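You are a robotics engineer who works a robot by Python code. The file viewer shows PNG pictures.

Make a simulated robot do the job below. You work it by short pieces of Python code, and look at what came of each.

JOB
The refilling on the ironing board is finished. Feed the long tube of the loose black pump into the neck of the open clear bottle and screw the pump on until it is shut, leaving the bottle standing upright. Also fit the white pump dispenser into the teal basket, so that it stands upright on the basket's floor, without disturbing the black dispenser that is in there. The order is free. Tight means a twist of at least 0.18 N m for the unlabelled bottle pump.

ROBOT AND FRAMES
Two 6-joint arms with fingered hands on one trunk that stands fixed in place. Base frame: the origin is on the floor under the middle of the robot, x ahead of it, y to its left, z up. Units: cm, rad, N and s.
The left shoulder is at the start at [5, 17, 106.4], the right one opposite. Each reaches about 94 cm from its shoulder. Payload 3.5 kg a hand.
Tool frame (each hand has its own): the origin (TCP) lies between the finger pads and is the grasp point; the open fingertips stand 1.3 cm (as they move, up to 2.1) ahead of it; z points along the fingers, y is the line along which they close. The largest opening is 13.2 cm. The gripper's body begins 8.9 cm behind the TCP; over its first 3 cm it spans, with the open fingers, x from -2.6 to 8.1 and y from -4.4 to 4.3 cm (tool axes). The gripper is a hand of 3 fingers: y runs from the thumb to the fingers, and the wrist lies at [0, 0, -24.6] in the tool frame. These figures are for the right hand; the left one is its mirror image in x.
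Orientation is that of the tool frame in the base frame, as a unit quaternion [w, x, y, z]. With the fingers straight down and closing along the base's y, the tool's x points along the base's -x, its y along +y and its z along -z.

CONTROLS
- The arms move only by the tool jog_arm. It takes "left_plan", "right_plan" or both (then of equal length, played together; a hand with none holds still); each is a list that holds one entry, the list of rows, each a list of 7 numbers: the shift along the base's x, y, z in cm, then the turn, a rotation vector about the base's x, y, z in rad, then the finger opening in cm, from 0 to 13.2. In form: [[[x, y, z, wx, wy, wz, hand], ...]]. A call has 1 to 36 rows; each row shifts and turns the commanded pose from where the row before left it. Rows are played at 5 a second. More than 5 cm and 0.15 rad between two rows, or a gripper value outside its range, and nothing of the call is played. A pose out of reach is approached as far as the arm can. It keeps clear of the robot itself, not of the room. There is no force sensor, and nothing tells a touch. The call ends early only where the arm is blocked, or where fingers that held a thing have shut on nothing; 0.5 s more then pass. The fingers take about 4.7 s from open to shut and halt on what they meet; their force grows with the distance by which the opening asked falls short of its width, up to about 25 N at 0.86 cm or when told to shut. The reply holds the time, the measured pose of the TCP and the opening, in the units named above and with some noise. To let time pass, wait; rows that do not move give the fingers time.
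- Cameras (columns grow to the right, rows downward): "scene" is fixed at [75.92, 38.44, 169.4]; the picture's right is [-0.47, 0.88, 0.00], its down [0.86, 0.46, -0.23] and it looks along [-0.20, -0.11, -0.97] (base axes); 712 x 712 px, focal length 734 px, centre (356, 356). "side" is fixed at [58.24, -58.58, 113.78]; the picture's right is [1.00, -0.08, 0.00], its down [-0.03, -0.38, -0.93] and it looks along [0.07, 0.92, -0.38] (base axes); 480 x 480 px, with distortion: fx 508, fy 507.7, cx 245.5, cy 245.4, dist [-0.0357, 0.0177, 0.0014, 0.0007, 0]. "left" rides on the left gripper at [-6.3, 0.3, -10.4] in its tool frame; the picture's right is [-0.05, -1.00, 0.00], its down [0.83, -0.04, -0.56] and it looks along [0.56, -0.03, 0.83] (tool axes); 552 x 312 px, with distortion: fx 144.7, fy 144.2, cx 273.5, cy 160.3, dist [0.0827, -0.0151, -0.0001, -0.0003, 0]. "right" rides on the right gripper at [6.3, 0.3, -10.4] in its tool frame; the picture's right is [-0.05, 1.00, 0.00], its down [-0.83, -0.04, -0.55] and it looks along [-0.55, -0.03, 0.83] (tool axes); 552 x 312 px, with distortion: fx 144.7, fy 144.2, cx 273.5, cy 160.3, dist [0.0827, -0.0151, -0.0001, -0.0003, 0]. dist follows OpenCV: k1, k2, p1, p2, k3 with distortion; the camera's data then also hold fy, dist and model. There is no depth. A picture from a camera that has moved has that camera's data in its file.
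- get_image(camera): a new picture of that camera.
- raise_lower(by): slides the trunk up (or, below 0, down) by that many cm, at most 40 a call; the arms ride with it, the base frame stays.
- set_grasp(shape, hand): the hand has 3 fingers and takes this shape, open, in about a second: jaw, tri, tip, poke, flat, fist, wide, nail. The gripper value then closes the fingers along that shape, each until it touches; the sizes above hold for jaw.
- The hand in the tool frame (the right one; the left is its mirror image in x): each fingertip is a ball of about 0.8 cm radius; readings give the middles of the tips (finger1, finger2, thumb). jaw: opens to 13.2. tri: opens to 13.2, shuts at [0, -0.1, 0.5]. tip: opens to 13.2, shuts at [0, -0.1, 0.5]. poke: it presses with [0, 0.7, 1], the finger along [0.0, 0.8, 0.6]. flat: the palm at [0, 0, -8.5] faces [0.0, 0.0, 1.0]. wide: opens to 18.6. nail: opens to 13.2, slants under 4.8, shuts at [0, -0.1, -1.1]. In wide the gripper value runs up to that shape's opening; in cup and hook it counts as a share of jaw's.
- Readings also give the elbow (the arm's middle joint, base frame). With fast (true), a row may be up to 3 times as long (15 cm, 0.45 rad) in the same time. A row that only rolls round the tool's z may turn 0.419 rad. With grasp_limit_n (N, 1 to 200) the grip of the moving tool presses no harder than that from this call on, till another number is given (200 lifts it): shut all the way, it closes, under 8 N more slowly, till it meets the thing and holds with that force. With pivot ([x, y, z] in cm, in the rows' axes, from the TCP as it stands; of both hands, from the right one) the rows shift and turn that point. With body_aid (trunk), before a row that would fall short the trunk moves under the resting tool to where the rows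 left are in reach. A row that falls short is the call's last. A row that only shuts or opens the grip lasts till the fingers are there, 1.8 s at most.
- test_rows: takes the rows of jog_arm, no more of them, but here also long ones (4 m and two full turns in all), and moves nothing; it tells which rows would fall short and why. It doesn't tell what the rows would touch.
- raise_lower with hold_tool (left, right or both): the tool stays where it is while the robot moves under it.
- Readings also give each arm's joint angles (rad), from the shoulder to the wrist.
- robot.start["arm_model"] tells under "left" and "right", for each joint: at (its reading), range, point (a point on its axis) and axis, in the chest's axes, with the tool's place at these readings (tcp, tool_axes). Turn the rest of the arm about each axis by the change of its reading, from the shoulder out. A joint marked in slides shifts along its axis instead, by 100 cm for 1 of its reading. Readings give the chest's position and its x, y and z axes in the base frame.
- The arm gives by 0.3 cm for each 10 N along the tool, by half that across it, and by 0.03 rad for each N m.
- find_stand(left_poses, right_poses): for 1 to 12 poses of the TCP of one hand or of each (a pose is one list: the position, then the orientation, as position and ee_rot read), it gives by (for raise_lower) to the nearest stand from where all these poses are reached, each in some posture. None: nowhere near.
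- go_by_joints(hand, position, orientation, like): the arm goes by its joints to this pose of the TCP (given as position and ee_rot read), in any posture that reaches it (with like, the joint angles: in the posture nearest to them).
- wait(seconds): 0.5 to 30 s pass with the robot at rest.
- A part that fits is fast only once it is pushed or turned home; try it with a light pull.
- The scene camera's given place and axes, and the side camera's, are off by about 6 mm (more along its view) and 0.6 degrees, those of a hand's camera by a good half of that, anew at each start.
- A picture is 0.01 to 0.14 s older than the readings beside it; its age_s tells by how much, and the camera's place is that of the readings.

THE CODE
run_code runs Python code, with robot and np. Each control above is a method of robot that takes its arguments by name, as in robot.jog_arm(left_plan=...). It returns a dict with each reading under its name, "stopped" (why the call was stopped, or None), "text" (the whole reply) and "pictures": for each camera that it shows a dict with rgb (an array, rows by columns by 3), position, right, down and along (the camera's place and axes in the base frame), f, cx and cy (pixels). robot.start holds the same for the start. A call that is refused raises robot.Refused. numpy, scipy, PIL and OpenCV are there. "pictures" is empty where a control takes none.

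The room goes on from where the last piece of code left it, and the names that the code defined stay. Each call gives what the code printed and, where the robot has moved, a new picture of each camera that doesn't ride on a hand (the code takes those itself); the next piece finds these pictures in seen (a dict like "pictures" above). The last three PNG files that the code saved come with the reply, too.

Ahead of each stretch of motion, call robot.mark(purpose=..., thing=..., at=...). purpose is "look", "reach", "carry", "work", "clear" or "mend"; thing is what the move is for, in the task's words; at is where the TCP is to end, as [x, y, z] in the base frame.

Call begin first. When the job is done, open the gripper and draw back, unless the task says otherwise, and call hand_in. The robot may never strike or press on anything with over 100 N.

Request:
begin()

```text
The code runs in /workdir/runs/start0.
t: 0.0
left_position: [43.81, 50.79, 104.99]
left_ee_rot: [0.0, 0.0, 1.0, 0.0]
left_gripper_width: 13.19
left_shape: jaw
left_fingertips: [[-1.19, 7.39, 0.47], [1.21, 7.42, 0.47], [0.0, -7.43, 0.4]]
left_joint angles: [0.716, 1.997, 0.0, 0.145, 0.0, -1.997, 0.855]
left_elbow: [36.66, 44.65, 125.6]
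right_position: [66.58, 3.23, 100.02]
right_ee_rot: [0.0, -0.001, 1.0, 0.0]
right_gripper_width: 13.18
right_shape: jaw
right_fingertips: [[1.2, 7.46, 0.47], [-1.2, 7.35, 0.5], [-0.07, -7.51, 0.38]]
right_joint angles: [-0.318, 1.85, 0.0, 0.253, 0.0, -1.85, -1.253]
right_elbow: [57.19, 0.52, 122.33]
trunk travel left (down, up): [-54.9, 16.1]
chest position: [0.2, 0.07, 106.41]
chest axes: [[1.0, 0.0, -0.0009], [0.0, 1.0, -0.0007], [0.0009, 0.0007, 1.0]]
at 0 s; pictures: scene, side
```

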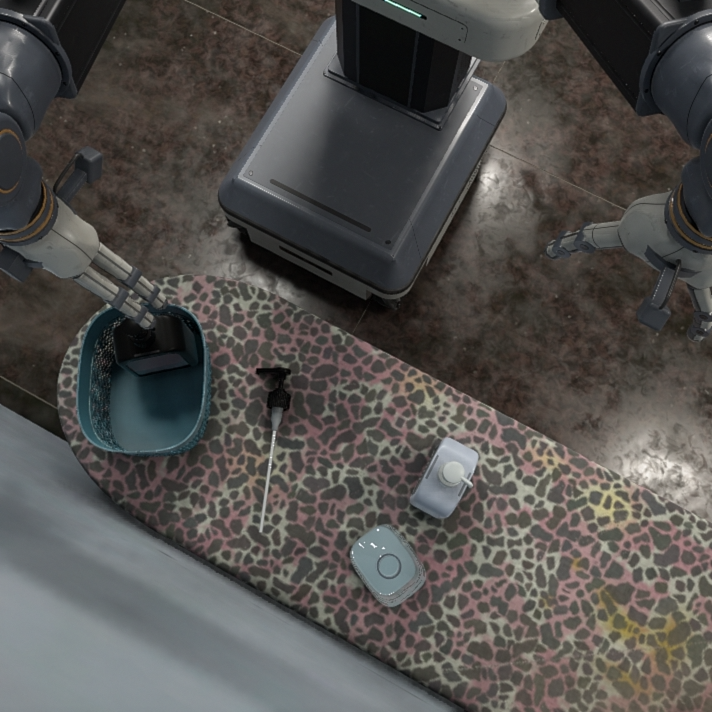

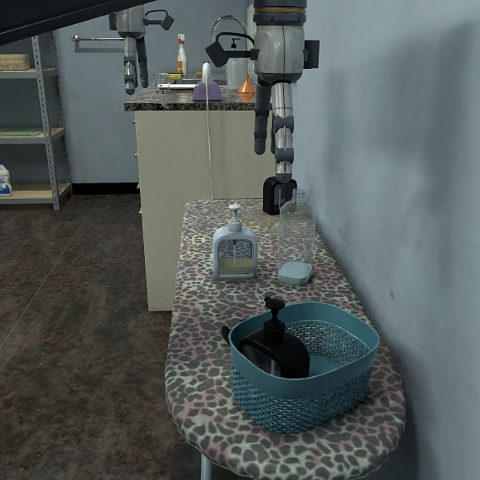

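```python
import numpy as np, cv2
from PIL import Image
print(robot.start.keys())
print(robot.start['arm_model'])
P={}
for c in ['scene','side','left','right']:
    r=robot.get_image(camera=c)
    P[c]=r['pictures'][c]
    print(c,{k:v for k,v in P[c].items() if k!='rgb'})
    Image.fromarray(P[c]['rgb']).save(f'{c}0.png')
def crop(p,x0,y0,x1,y1,s,name,grid=True):
    im=p['rgb'] if isinstance(p,dict) else p
    c=cv2.resize(np.ascontiguousarray(im[y0:y1,x0:x1]),None,fx=s,fy=s,interpolation=cv2.INTER_CUBIC)
    if grid:
        st=10 if s>=5 else 20
        for x in range((x0//st+1)*st,x1,st):
            X=int((x-x0+.5)*s); cv2.line(c,(X,0),(X,8),(255,255,0),1); cv2.putText(c,str(x),(X-12,20),0,0.35,(255,255,0),1)
        for y in range((y0//st+1)*st,y1,st):
            Y=int((y-y0+.5)*s); cv2.line(c,(0,Y),(8,Y),(255,255,0),1); cv2.putText(c,str(y),(10,Y+4),0,0.35,(255,255,0),1)
    Image.fromarray(c).save(name)
crop(P['scene'],230,350,500,620,4,'a.png')
crop(P['side'],190,170,400,440,4,'b.png')
crop(P['scene'],50,270,250,470,5,'c.png')
```

```text
dict_keys(['stopped', 'text', 't', 'left_position', 'left_ee_rot', 'left_gripper_width', 'left_shape', 'left_fingertips', 'left_joint angles', 'left_elbow', 'right_position', 'right_ee_rot', 'right_gripper_width', 'right_shape', 'right_fingertips', 'right_joint angles', 'right_elbow', 'trunk travel left (down, up)', 'chest position', 'chest axes', 'pictures', 'arm_model'])
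{'left': {'at': [0.71558, 1.99753, 0.0, 0.14399, -0.00017, -1.99735, 0.85539], 'range': [[-1.8675, 1.8675], [0.66323, 2.40855], [0.0, 0.0], [0.0, 0.27925], [-2.86234, 2.86234], [-2.00713, 2.00713], [-3.00197, 3.00197]], 'point': [[4.91, 16.94, -12.91], [4.9, 16.93, 0.09], [25.5, 34.83, 12.54], [36.77, 44.63, 19.34], [36.77, 44.63, 19.34], [43.64, 50.6, 23.49], [43.64, 50.6, 16.99]], 'axis': [[-0.0009, -0.0007, 1.0], [0.656, -0.7548, 0.0001], [0.0, 0.0, 0.0], [0.6867, 0.5969, 0.4149], [-0.6867, -0.5969, -0.4149], [0.656, -0.7547, 0.0], [-0.001, -0.0009, 1.0]], 'slides': [False, False, False, True, False, False, False], 'tcp': [43.66, 50.62, -1.14], 'tool_axes': [[-1.0, -0.0001, -0.001], [-0.0001, 1.0, 0.0009], [0.001, 0.0009, -1.0]]}, 'right': {'at': [-0.31782, 1.84987, 0.0, 0.25237, 0.0, -1.84987, -1.2528], 'range': [[-1.8675, 1.8675], [0.66323, 2.40855], [0.0, 0.0], [0.0, 0.27925], [-2.86234, 2.86234], [-2.00713, 2.00713], [-3.00197, 3.00197]], 'point': [[4.91, -17.06, -12.93], [4.9, -17.07, 0.07], [32.29, -8.06, 8.36], [57.16, 0.12, 15.9], [57.16, 0.12, 15.9], [66.29, 3.12, 18.66], [66.29, 3.12, 12.16]], 'axis': [[0.0009, 0.0007, -1.0], [0.3126, -0.9499, -0.0004], [0.0, 0.0, 0.0], [0.9129, 0.3003, 0.2765], [0.9129, 0.3003, 0.2765], [0.3126, -0.9499, -0.0003], [0.001, 0.0006, -1.0]], 'slides': [False, False, False, True, False, False, False], 'tcp': [66.31, 3.14, -5.97], 'tool_axes': [[-1.0, 0.0001, -0.001], [0.0001, 1.0, 0.0006], [0.001, 0.0006, -1.0]]}}
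scene {'position': array([ 75.92,  38.44, 169.4 ]), 'right': array([-0.4713,  0.882 ,  0.    ]), 'down': array([ 0.858 ,  0.4585, -0.2315]), 'along': array([-0.2042, -0.1091, -0.9728]), 'f': 733.8, 'cx': 356.0, 'cy': 356.0, 'age_s': 0.042}
side {'position': array([ 58.24, -58.58, 113.78]), 'right': array([ 0.997 , -0.0778,  0.    ]), 'down': array([-0.0294, -0.3763, -0.926 ]), 'along': array([ 0.0721,  0.9232, -0.3774]), 'f': 508.0, 'cx': 245.5, 'cy': 245.4, 'fy': 507.7, 'dist': array([-0.0357,  0.0177,  0.0014,  0.0007,  0.    ]), 'model': 'radial', 'age_s': 0.029}
left {'position': array([ 50.28,  50.99, 115.33]), 'right': array([ 5.180e-02, -9.986e-01,  7.000e-04]), 'down': array([-0.8306, -0.0427,  0.5552]), 'along': array([-0.5544, -0.0294, -0.8317]), 'f': 144.7, 'cx': 273.5, 'cy': 160.3, 'fy': 144.2, 'dist': array([ 0.0827, -0.0151, -0.0001, -0.0003,  0.    ]), 'model': 'radial', 'age_s': 0.047}
right {'position': array([ 60.14,   3.65, 110.42]), 'right': array([ 5.250e-02,  9.986e-01, -7.000e-04]), 'down': array([ 0.8297, -0.0433,  0.5566]), 'along': array([ 0.5558, -0.0298, -0.8308]), 'f': 144.7, 'cx': 273.5, 'cy': 160.3, 'fy': 144.2, 'dist': array([ 0.0827, -0.0151, -0.0001, -0.0003,  0.    ]), 'model': 'radial', 'age_s': 0.022}
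at 0 s; pictures: a.png, b.png, c.png
```

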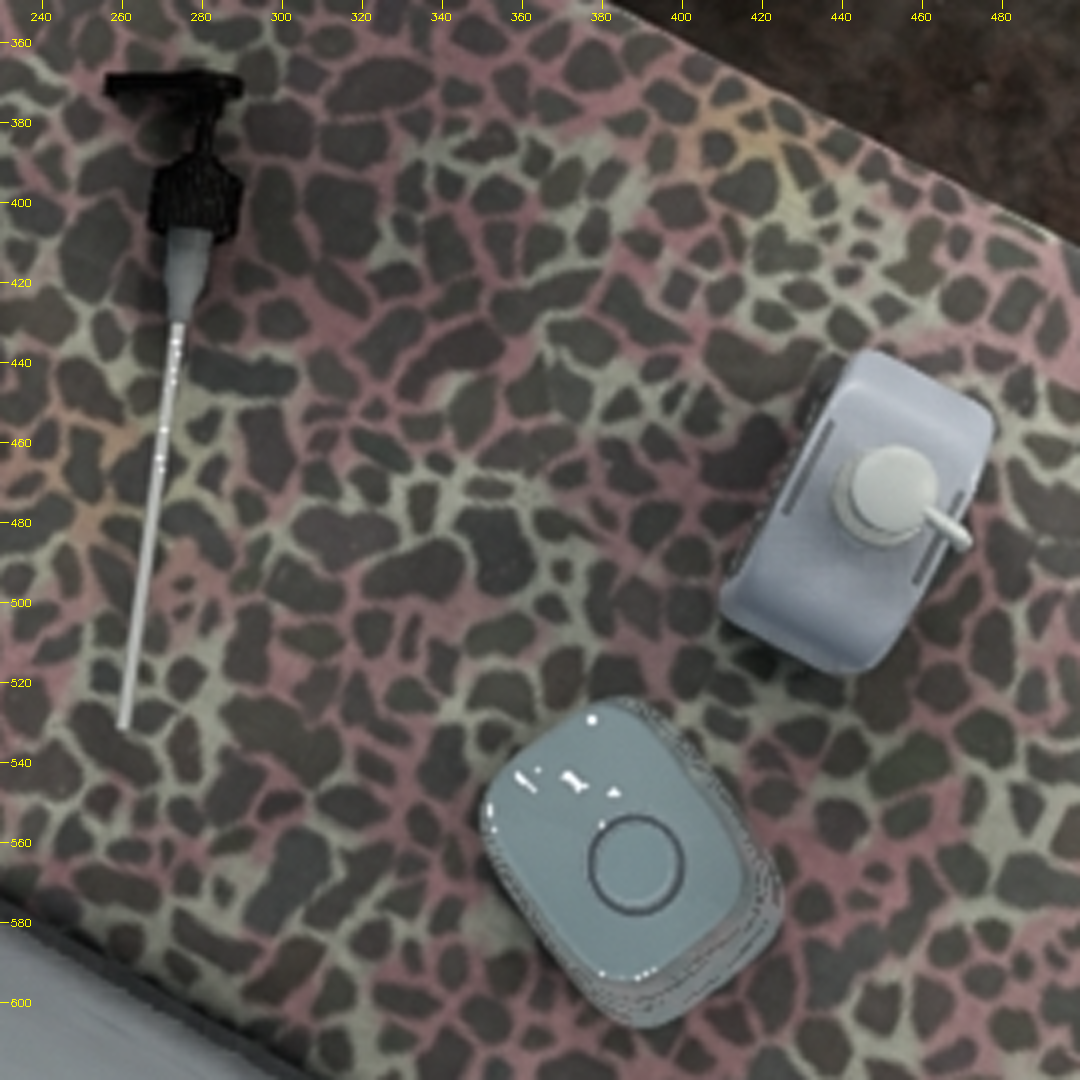

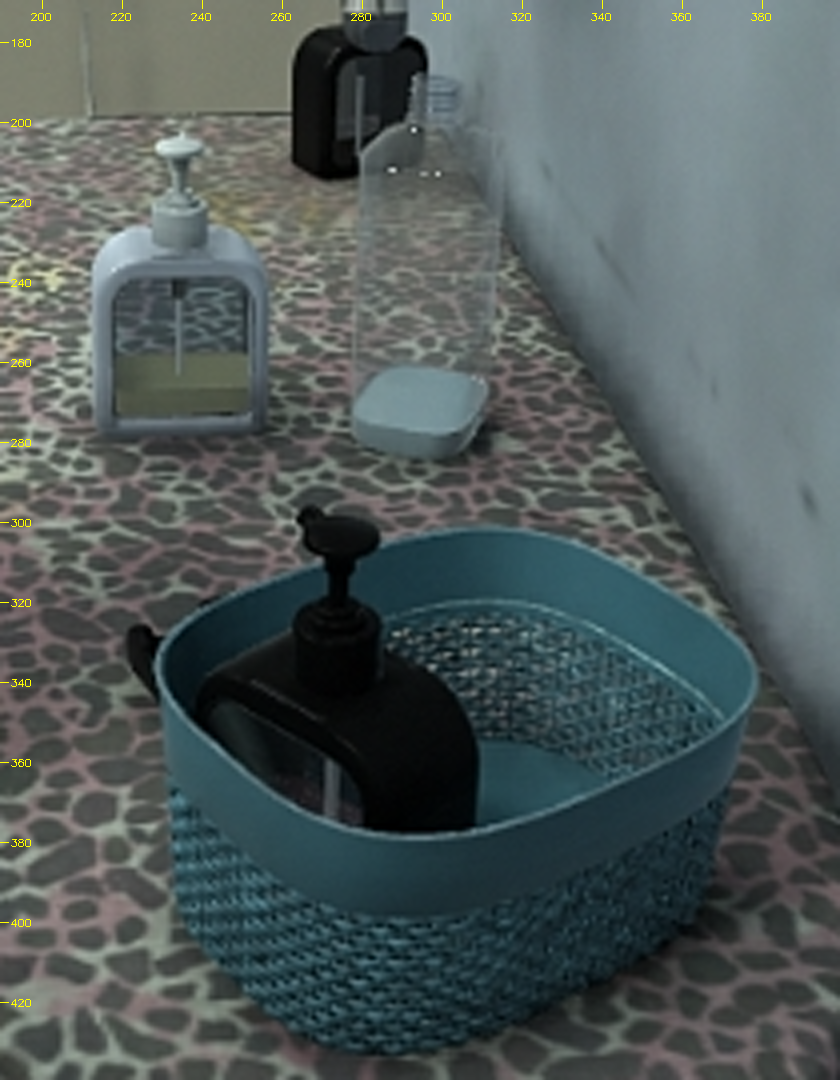

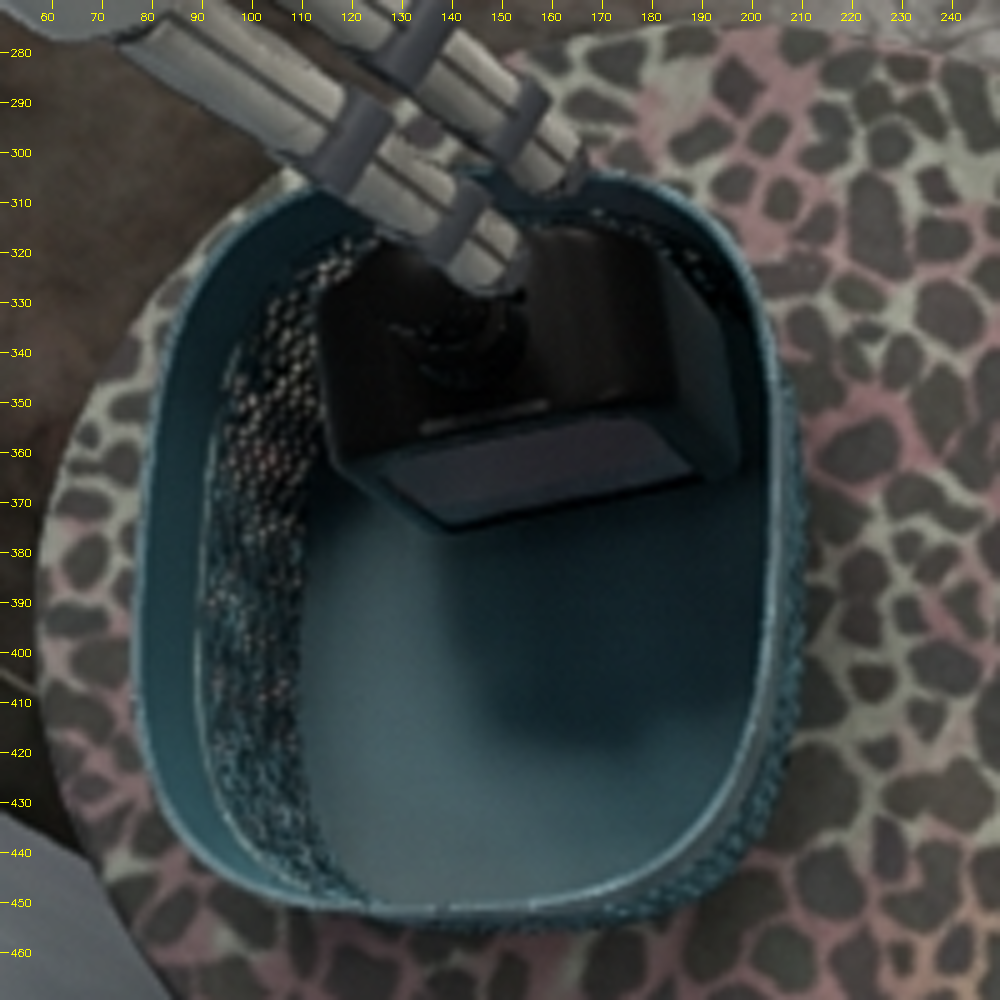

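```python
from scipy.spatial.transform import Rotation as Ro
def Kd(p):
    K=np.array([[p['f'],0,p['cx']],[0,p.get('fy',p['f']),p['cy']],[0,0,1.]])
    return K,np.array(p.get('dist',np.zeros(5)),float)
def Rc(p): return np.array([p['right'],p['down'],p['along']],float)
def ray(p,u,v):
    K,d=Kd(p)
    x=cv2.undistortPointsIter(np.array([[[u,v]]],float),K,d,None,None,(3,100,1e-9))[0,0]
    r=Rc(p).T@np.array([x[0],x[1],1]); return np.array(p['position'],float),r/np.linalg.norm(r)
def proj(p,X):
    K,d=Kd(p); X=np.atleast_2d(np.array(X,float))
    Xc=(X-p['position'])@Rc(p).T
    return cv2.projectPoints(Xc,np.zeros(3),np.zeros(3),K,d)[0][:,0]
def onz(p,u,v,z):
    o,r=ray(p,u,v); return o+r*(z-o[2])/r[2]
def tri(*obs):
    A=np.zeros((3,3));b=np.zeros(3);L=[]
    for p,u,v in obs:
        o,r=ray(p,u,v);M=np.eye(3)-np.outer(r,r);A+=M;b+=M@o;L.append((o,M))
    X=np.linalg.solve(A,b); return X,[round(float(np.linalg.norm(M@(X-o))),2) for o,M in L]
np.set_printoptions(precision=2,suppress=True)
S,D=P['scene'],P['side']
print('neck',tri((S,388.3,565.3),(D,298,190)))
print('white head',tri((S,453,471),(D,234,205.5)))
print('white spout',tri((S,470.5,485),(D,235.3,203)))
print('black head',tri((S,137,326),(D,274.5,303)))
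print('liquid',tri((S,383,560),(D,294,268.5)))
print('nozzle',tri((S,257,370),(D,224,327)))
crop(P['right'],0,0,552,312,2,'a.png');crop(P['left'],0,0,552,312,2,'b.png')
```

```text
neck (array([77.41, 43.42, 84.31]), [0.13, 0.13])
white head (array([64.09, 45.45, 80.55]), [0.2, 0.2])
white spout (array([64.54, 48.06, 80.28]), [0.22, 0.22])
black head (array([66.88,  2.25, 80.29]), [0.08, 0.08])
liquid (array([77.36, 43.55, 66.08]), [0.26, 0.26])
nozzle (array([61.73, 15.85, 68.33]), [1.34, 1.34])
at 0 s; pictures: a.png, b.png
```

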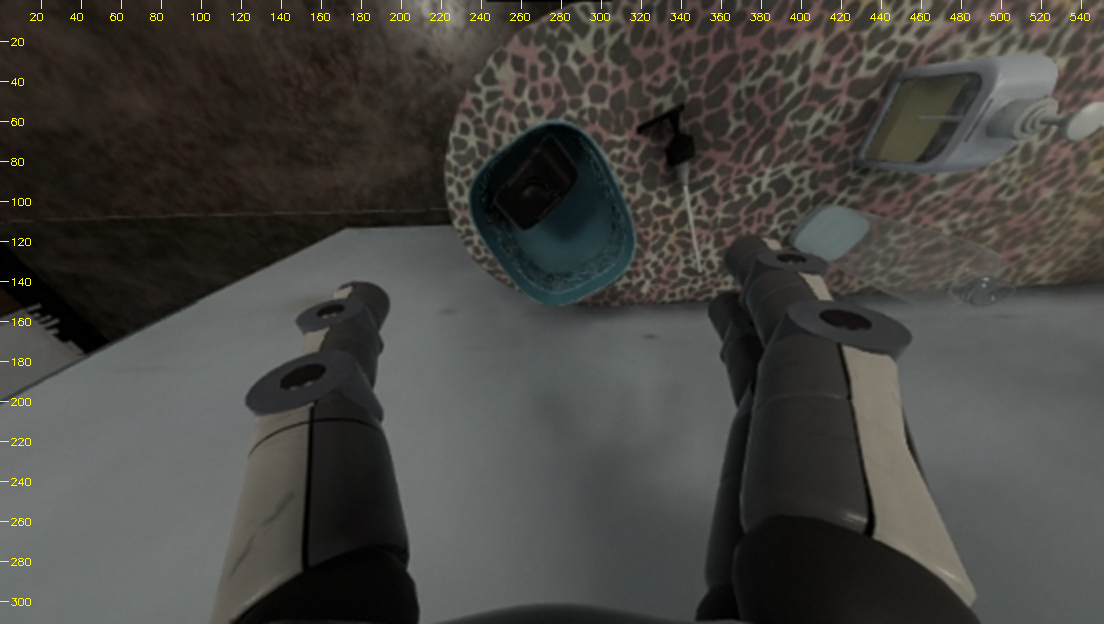

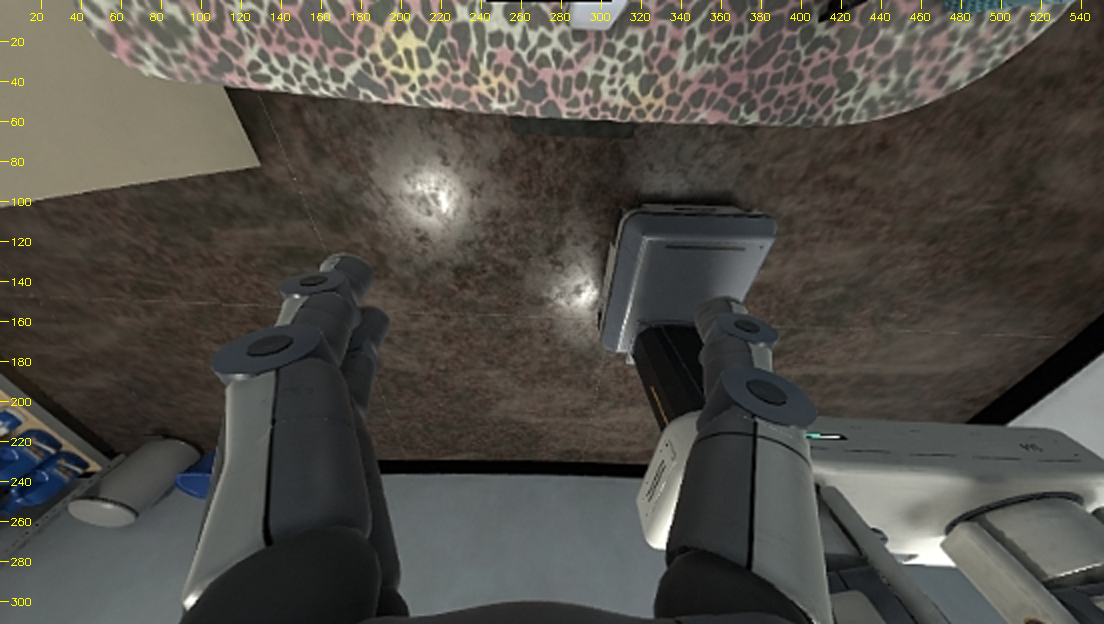

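```python
def ortho(p,z,x0=50,x1=92,y0=-15,y1=75,res=0.1):
    xs=np.arange(x0,x1,res); ys=np.arange(y0,y1,res)
    Y,X=np.meshgrid(ys,xs)
    pts=np.stack([X.ravel(),Y.ravel(),np.full(X.size,z)],1)
    uv=proj(p,pts).reshape(X.shape+(2,)).astype(np.float32)
    return cv2.remap(p['rgb'],uv[...,0],uv[...,1],cv2.INTER_CUBIC)
def avg(c,n=8):
    ps=[robot.get_image(camera=c)['pictures'][c] for i in range(n)]
    p=dict(ps[-1]); p['rgb']=np.clip(np.mean([q['rgb'].astype(float) for q in ps],0)+.5,0,255).astype(np.uint8)
    for k in ['position','right','down','along']: p[k]=np.mean([q[k] for q in ps],0)
    return p
S=avg('scene');D=avg('side');R0=avg('right');L0=avg('left')
ims=[ortho(p,64) for p in (S,D,R0)]
Image.fromarray(np.vstack(ims)).save('a.png')
g=lambda a:cv2.GaussianBlur(cv2.cvtColor(a,cv2.COLOR_RGB2GRAY).astype(np.float32),(0,0),1.5)
for z in [63,64,65]:
    a=g(ortho(S,z))
    for nm,p in (('side',D),('right',R0),('left',L0)):
        b=g(ortho(p,z)); out=[]
        for (x,y) in [(60,30),(62,36),(72,32),(80,33),(58,46),(58,60),(58,23)]:
            i=int((x-50)*10);j=int((y+15)*10)
            t=a[i-30:i+30,j-40:j+40]; w=b[i-55:i+55,j-75:j+75]
            m=cv2.matchTemplate(w,t,cv2.TM_CCOEFF_NORMED);_,mx,_,l=cv2.minMaxLoc(m)
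            out.append(((l[1]-25)/10,(l[0]-35)/10,round(mx,2)))
        print(z,nm,out)
```

```text
63 side [(-0.3, 2.2, 0.97), (-0.2, 2.3, 0.96), (0.0, -2.3, 0.26), (0.2, 2.0, 0.42), (-1.7, -3.5, 0.1), (-0.5, 2.9, 0.69), (-0.3, 2.1, 0.89)]
63 right [(-0.9, 1.2, 0.97), (-0.8, 1.4, 0.97), (-0.6, 1.3, 0.98), (-0.4, 1.3, 0.55), (-2.1, 3.5, 0.26), (-1.0, 2.0, 0.6), (-0.9, 1.0, 0.93)]
63 left [(0.2, 0.3, 0.65), (2.3, 3.5, 0.29), (-2.5, -3.5, 0.0), (-2.5, -3.5, 0.0), (1.1, -0.9, 0.38), (0.1, 0.9, 0.97), (0.3, 0.2, 0.97)]
64 side [(-0.5, 0.4, 0.97), (-0.4, 0.4, 0.96), (-1.0, -2.6, 0.22), (-0.2, 0.1, 0.4), (-1.5, 2.4, 0.14), (-0.6, 0.7, 0.73), (-0.5, 0.3, 0.91)]
64 right [(-1.0, 0.6, 0.99), (-1.0, 0.7, 0.98), (-0.8, 0.6, 0.98), (-0.8, 0.6, 0.57), (-2.1, 2.7, 0.3), (-1.0, 0.9, 0.57), (-1.0, 0.5, 0.94)]
64 left [(-0.1, 0.6, 0.7), (1.9, 3.5, 0.29), (-2.5, -3.5, 0.0), (-2.5, -3.5, 0.0), (0.9, -0.8, 0.41), (-0.2, 1.0, 0.98), (0.0, 0.5, 0.96)]
65 side [(-0.6, -1.5, 0.98), (-0.6, -1.6, 0.97), (1.3, 3.5, 0.24), (-0.6, -1.8, 0.39), (-1.6, 3.5, 0.31), (-0.7, -1.5, 0.75), (-0.7, -1.5, 0.9)]
65 right [(-1.1, -0.1, 1.0), (-1.1, -0.1, 0.99), (-1.1, -0.1, 0.99), (-1.1, -0.1, 0.58), (-2.1, 3.5, 0.39), (-1.1, -0.1, 0.52), (-1.1, -0.1, 0.94)]
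65 left [(-0.5, 0.9, 0.74), (1.5, 3.5, 0.27), (-2.5, -3.5, 0.0), (-2.5, -3.5, 0.0), (0.6, -0.6, 0.42), (-0.5, 1.0, 0.99), (-0.3, 0.9, 0.94)]
at 0 s; pictures: a.png
```

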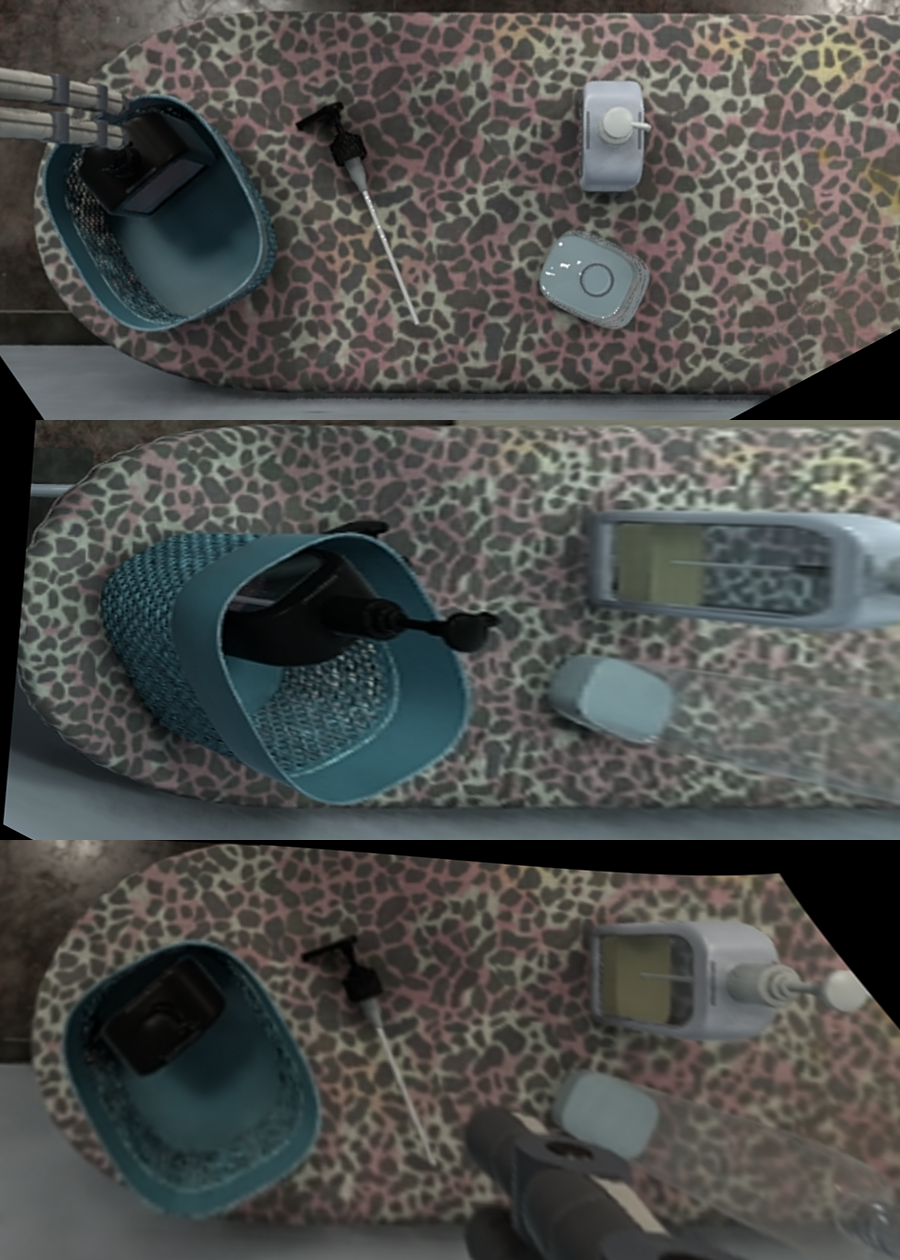

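```python
def quat2R(q): return Ro.from_quat([q[1],q[2],q[3],q[0]]).as_matrix()
def R2quat(R):
    q=Ro.from_matrix(R).as_quat(); return [float(q[3]),float(q[0]),float(q[1]),float(q[2])]
rs=[robot.get_image(camera='left') for i in range(20)]
print(rs[0].keys()); print(rs[0]['text'])
for k in ['right_position','right_ee_rot','right_joint angles','right_gripper_width','right_fingertips']:
    if k in rs[0]:
        a=np.array([r[k] for r in rs]); print(k,np.array2string(a.mean(0),precision=4),np.array2string(a.std(0),precision=4))
print(np.array2string(np.std([r['pictures']['left']['position'] for r in rs],0),precision=4),np.array2string(np.std([r['pictures']['left']['right'] for r in rs],0),precision=5))
```

```text
dict_keys(['stopped', 'text', 'taken', 'pictures'])
taken
[0. 0. 0.] [0. 0. 0.]
at 0 s; pictures: none, as the robot has not moved
```

```python
st=robot.start
def tips(r,h):
    R=quat2R(r[h+'_ee_rot']); return np.array(r[h+'_position'])+np.array(r[h+'_fingertips'])@R.T
def cropov(p,x0,y0,x1,y1,s,pts=None,rad=None,lines=None,gain=1.0,gam=1.0):
    im=p['rgb']
    im=(np.clip((im/255.*gain),0,1)**gam*255).astype(np.uint8)
    c=cv2.resize(np.ascontiguousarray(im[y0:y1,x0:x1]),None,fx=s,fy=s,interpolation=cv2.INTER_CUBIC)
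    stp=10 if s>=5 else 20
    for x in range((x0//stp+1)*stp,x1,stp):
        X=int((x-x0+.5)*s); cv2.line(c,(X,0),(X,8),(255,255,0),1); cv2.putText(c,str(x),(X-12,20),0,0.35,(255,255,0),1)
    for y in range((y0//stp+1)*stp,y1,stp):
        Y=int((y-y0+.5)*s); cv2.line(c,(0,Y),(8,Y),(255,255,0),1); cv2.putText(c,str(y),(10,Y+4),0,0.35,(255,255,0),1)
    f=lambda uv:np.round((uv-[x0,y0]+.5)*s).astype(np.int32)
    if pts is not None:
        for X in pts:
            X=np.array(X,float)
            cv2.circle(c,tuple(int(v) for v in f(proj(p,X)[0])),2,(255,0,0),-1)
            if rad:
                d=X-p['position'];d/=np.linalg.norm(d);a=np.cross(d,[0.1,0.2,1]);a/=np.linalg.norm(a);b=np.cross(d,a)
                t=np.linspace(0,2*np.pi,40)[:,None]
                cv2.polylines(c,[f(proj(p,X+rad*(a*np.cos(t)+b*np.sin(t))))],True,(0,255,0),1)
    if lines is not None:
        for L in lines: cv2.polylines(c,[f(proj(p,L))],False,(0,255,0),1)
    return c
def save(name,*ims,ax=1):
    if ax==1:
        h=max(i.shape[0] for i in ims); ims=[np.pad(i,((0,h-i.shape[0]),(0,4),(0,0))) for i in ims]
    else:
        w=max(i.shape[1] for i in ims); ims=[np.pad(i,((0,4),(0,w-i.shape[1]),(0,0))) for i in ims]
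    Image.fromarray(np.concatenate(ims,ax)).save(name)
TL,TR=tips(st,'left'),tips(st,'right')
save('a.png',cropov(S,110,270,190,345,7,TR,.8),cropov(S,530,210,610,285,7,TL,.8),cropov(S,665,290,712,365,7,TL,.8))
save('b.png',cropov(D,235,115,315,195,8,TR,.8),cropov(D,100,40,170,120,8,TL,.8))
save('c.png',cropov(R0,140,105,420,185,5,TR,.8,gain=1.6),cropov(L0,140,105,420,185,5,TL,.8,gain=1.6),ax=0)
```

```text
at 0 s; pictures: a.png, b.png, c.png
```

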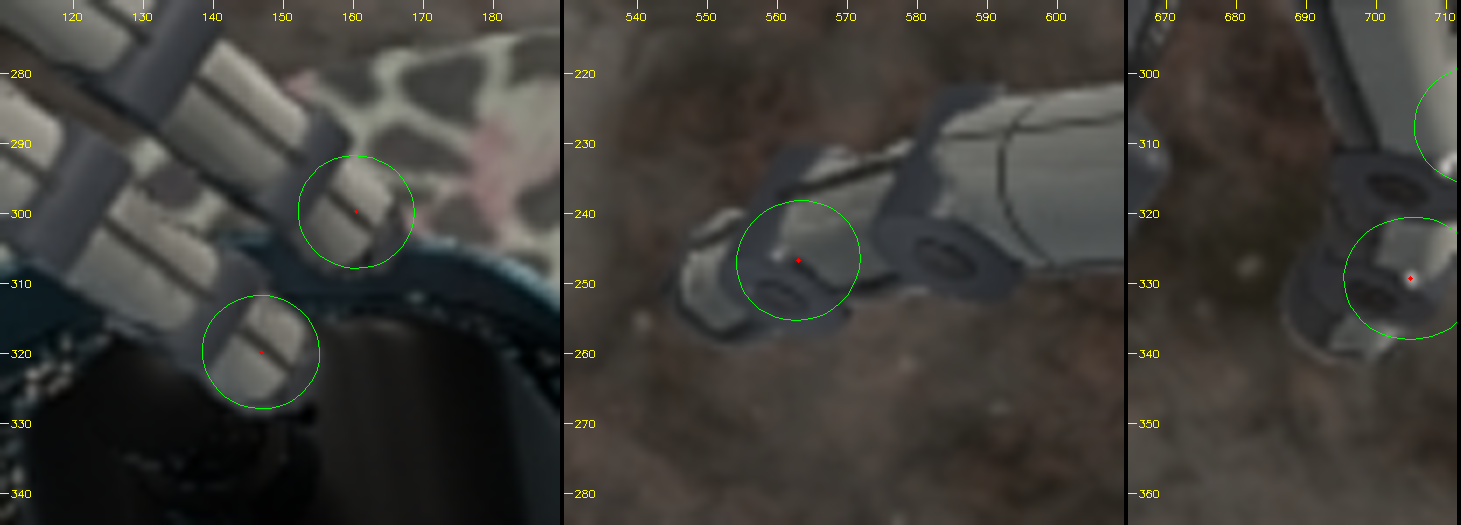

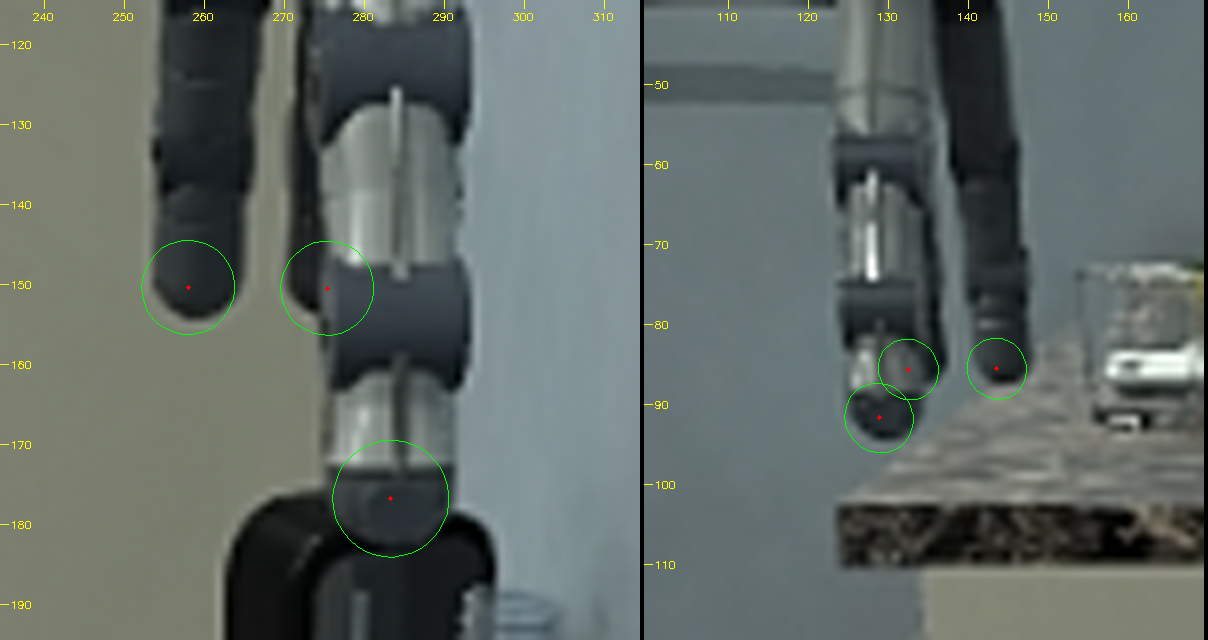

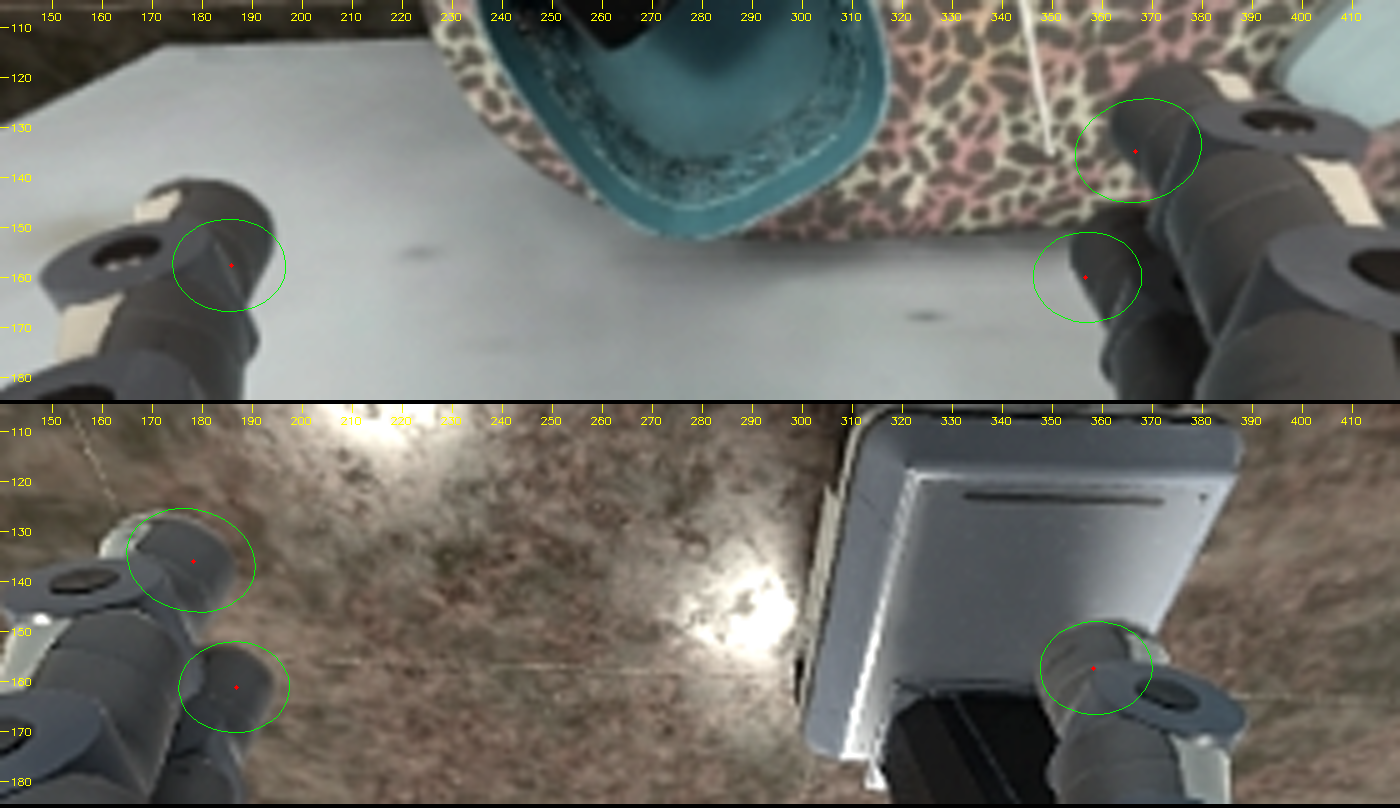

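```python
from scipy.optimize import least_squares
CAMS=['scene','side','left','right']
cal={c:np.zeros(6) for c in CAMS}; ZB=64.3
for p,c in ((S,'scene'),(D,'side'),(L0,'left'),(R0,'right')): p['cam']=c
def C(p,cl=None):
    cl=cal if cl is None else cl
    p=p.get('raw',p)
    d=cl[p['cam']]; R=Rc(p); U,_,V=np.linalg.svd(R); R=U@V
    q=dict(p); q['raw']=p
    q['position']=np.array(p['position'])+R.T@d[:3]
    R2=(R.T@Ro.from_rotvec(d[3:]).as_matrix()).T
    q['right'],q['down'],q['along']=R2
    return q
def shot(c,n=4):
    p=avg(c,n); p['cam']=c; return C(p)
known=[(S,TR[0],(159.8,301.3)),(S,TR[1],(147.3,321.5)),(S,TL[2],(553.5,249.7)),(S,TL[0],(695,333.3)),
(D,TR[0],(259,149)),(D,TR[1],(276.3,148.7)),(D,TR[2],(284.2,175.7)),(D,TL[0],(144.4,84)),(D,TL[1],(133.8,84)),(D,TL[2],(130,90.2)),
(R0,TR[2],(182.5,150)),(R0,TR[0],(373,126.5)),(R0,TR[1],(363.5,153.5)),(L0,TL[0],(175,136)),(L0,TL[1],(184.5,160.8)),(L0,TL[2],(360,157.8))]
def free(x,y):
    if x<54.5 or x>86: return False
    if y<16 and 55<x<87: return False
    if 55<x<73 and 39<y<54: return False
    if 70<x<86 and 36<y<53: return False
    a=np.array([60,16.5]);b=np.array([82.5,26.7]);t=np.clip(((np.array([x,y])-a)@(b-a))/((b-a)@(b-a)),0,1)
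    if np.linalg.norm(a+t*(b-a)-[x,y])<(6 if t<.4 else 3.5): return False
    return y>12
def matches(p,thr=0.85):
    s=C(S);q=C(p)
    a=g(ortho(s,ZB,48,94,-15,95));b=g(ortho(q,ZB,48,94,-15,95));out=[]
    for x in np.arange(54.5,87,3):
        for y in np.arange(13,88,3.5):
            if not free(x,y): continue
            i=int(round((x-48)*10));j=int(round((y+15)*10))
            t=a[i-22:i+23,j-28:j+29]; w=b[i-42:i+43,j-48:j+49]
            if t.min()<3 or b[i-22:i+23,j-28:j+29].min()<3: continue
            m=cv2.matchTemplate(w,t,cv2.TM_CCOEFF_NORMED);_,mx,_,l=cv2.minMaxLoc(m)
            if mx<thr or min(l)<1 or max(l)>39: continue
            sp=lambda a,b,c:0.5*(a-c)/(a-2*b+c)
            dx=(l[1]-20+sp(*m[l[1]-1:l[1]+2,l[0]]))/10;dy=(l[0]-20+sp(*m[l[1],l[0]-1:l[0]+2]))/10
            out.append((proj(s,[x,y,ZB])[0],proj(q,[x+dx,y+dy,ZB])[0]))
    return (p.get('raw',p),np.array(out))
def BA():
    global cal,ZB
    def res(v):
        cl={c:v[6*i:6*i+6] for i,c in enumerate(CAMS)};z=v[24];r=[]
        for c in CAMS:
            k=1 if c in('scene','side') else .6
            r+=list(cl[c]/(k*np.array([.45,.45,.7,.007,.007,.007])))
        for p,X,uv in known: r+=list((proj(C(p,cl),X)[0]-uv)/(0.6 if p['cam']=='side' else 1.2))
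        s=C(S,cl)
        for p,m in M:
            if len(m)==0: continue
            d=np.c_[(m[:,0]-[s['cx'],s['cy']])/s['f'],np.ones(len(m))]@Rc(s)
            X=s['position']+d*((z-s['position'][2])/d[:,2:3])
            r+=list(((proj(C(p,cl),X)-m[:,1])/(0.35*max(1,np.sqrt(len(m)/20)))).ravel())
        return np.array(r)
    v0=np.r_[np.concatenate([cal[c] for c in CAMS]),ZB]
    o=least_squares(res,v0,loss='soft_l1',x_scale=np.r_[np.tile([1,1,1,.01,.01,.01],4),1])
    cal={c:o.x[6*i:6*i+6] for i,c in enumerate(CAMS)};ZB=o.x[24]
    sd=np.sqrt(np.diag(np.linalg.inv(o.jac.T@o.jac)))
    for c in CAMS: print(c,cal[c][:3],np.degrees(cal[c][3:]))
    print('ZB',ZB,sd[24],'rms',np.sqrt(np.mean(o.fun[24+2*len(known):]**2)),'known',o.fun[24:24+2*len(known)])
for it in range(2):
    M=[matches(p) for p in (D,L0,R0)]; print([len(m[1]) for m in M]); BA()
```

```text
[69, 31, 64]
scene [ 0.39 -0.22 -1.15] [-0.08  0.02 -0.2 ]
side [-0.15  0.31  0.07] [ 0.1   0.13 -0.55]
left [ 0.06 -0.    0.2 ] [-0.11  0.02  0.17]
right [-0.13  0.5   0.59] [-0.06  0.03 -0.03]
ZB 63.77835159673845 0.12722695932344258 rms 0.11637232004217739 known [-0.32 -0.19 -1.09 -0.62  1.71  0.61 -0.35 -0.96 -0.29  0.22 -0.12  1.19
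  0.01 -0.73  0.28 -0.01 -0.52 -0.01 -0.23 -0.67  0.29  0.93  0.58 -0.06
 -1.12  0.28  0.37 -0.52 -0.    0.25 -1.03 -0.92]
[66, 31, 65]
scene [ 0.39 -0.22 -1.15] [-0.08  0.02 -0.2 ]
side [-0.15  0.31  0.07] [ 0.1   0.13 -0.54]
left [ 0.06 -0.    0.2 ] [-0.1   0.02  0.18]
right [-0.13  0.5   0.59] [-0.05  0.03 -0.03]
ZB 63.782112439175776 0.12708025623658464 rms 0.13297565349577362 known [-0.33 -0.19 -1.1  -0.62  1.71  0.63 -0.34 -0.93 -0.28  0.22 -0.1   1.18
  0.02 -0.74  0.28 -0.01 -0.52 -0.   -0.23 -0.66  0.27  0.91  0.6  -0.09
 -1.1   0.26  0.36 -0.51 -0.    0.26 -0.98 -0.94]
at 0 s; pictures: none, as the robot has not moved
```

```python
s,d,r0=C(S),C(D),C(R0)
save('a.png',cropov(s,245,355,305,445,10,gam=.55),cropov(r0,310,45,360,100,14,gam=.55))
save('b.png',cropov(d,205,180,325,290,9))
save('c.png',cropov(r0,225,50,325,160,9,gam=.6))
print('neck',tri((s,388.3,565.3),(d,298,190)))
print('white head',tri((s,453,471),(d,234,205.5)))
print('white spout',tri((s,470.5,485),(d,235.3,203)))
print('black head',tri((s,137,326),(d,274.5,303)))
print('liquid',tri((s,383,560),(d,294,268.5)))
print('tube tip',tri((s,260,531),(r0,349.5,135)))
```

```text
neck (array([77.41, 44.  , 84.13]), [0.06, 0.06])
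white head (array([63.97, 46.02, 80.25]), [0.04, 0.04])
white spout (array([64.42, 48.68, 79.98]), [0.05, 0.05])
black head (array([66.88,  2.23, 80.16]), [0.16, 0.16])
liquid (array([77.45, 44.14, 65.82]), [0.1, 0.1])
tube tip (array([82.23, 27.23, 65.38]), [0.02, 0.02])
at 0 s; pictures: a.png, b.png, c.png
```

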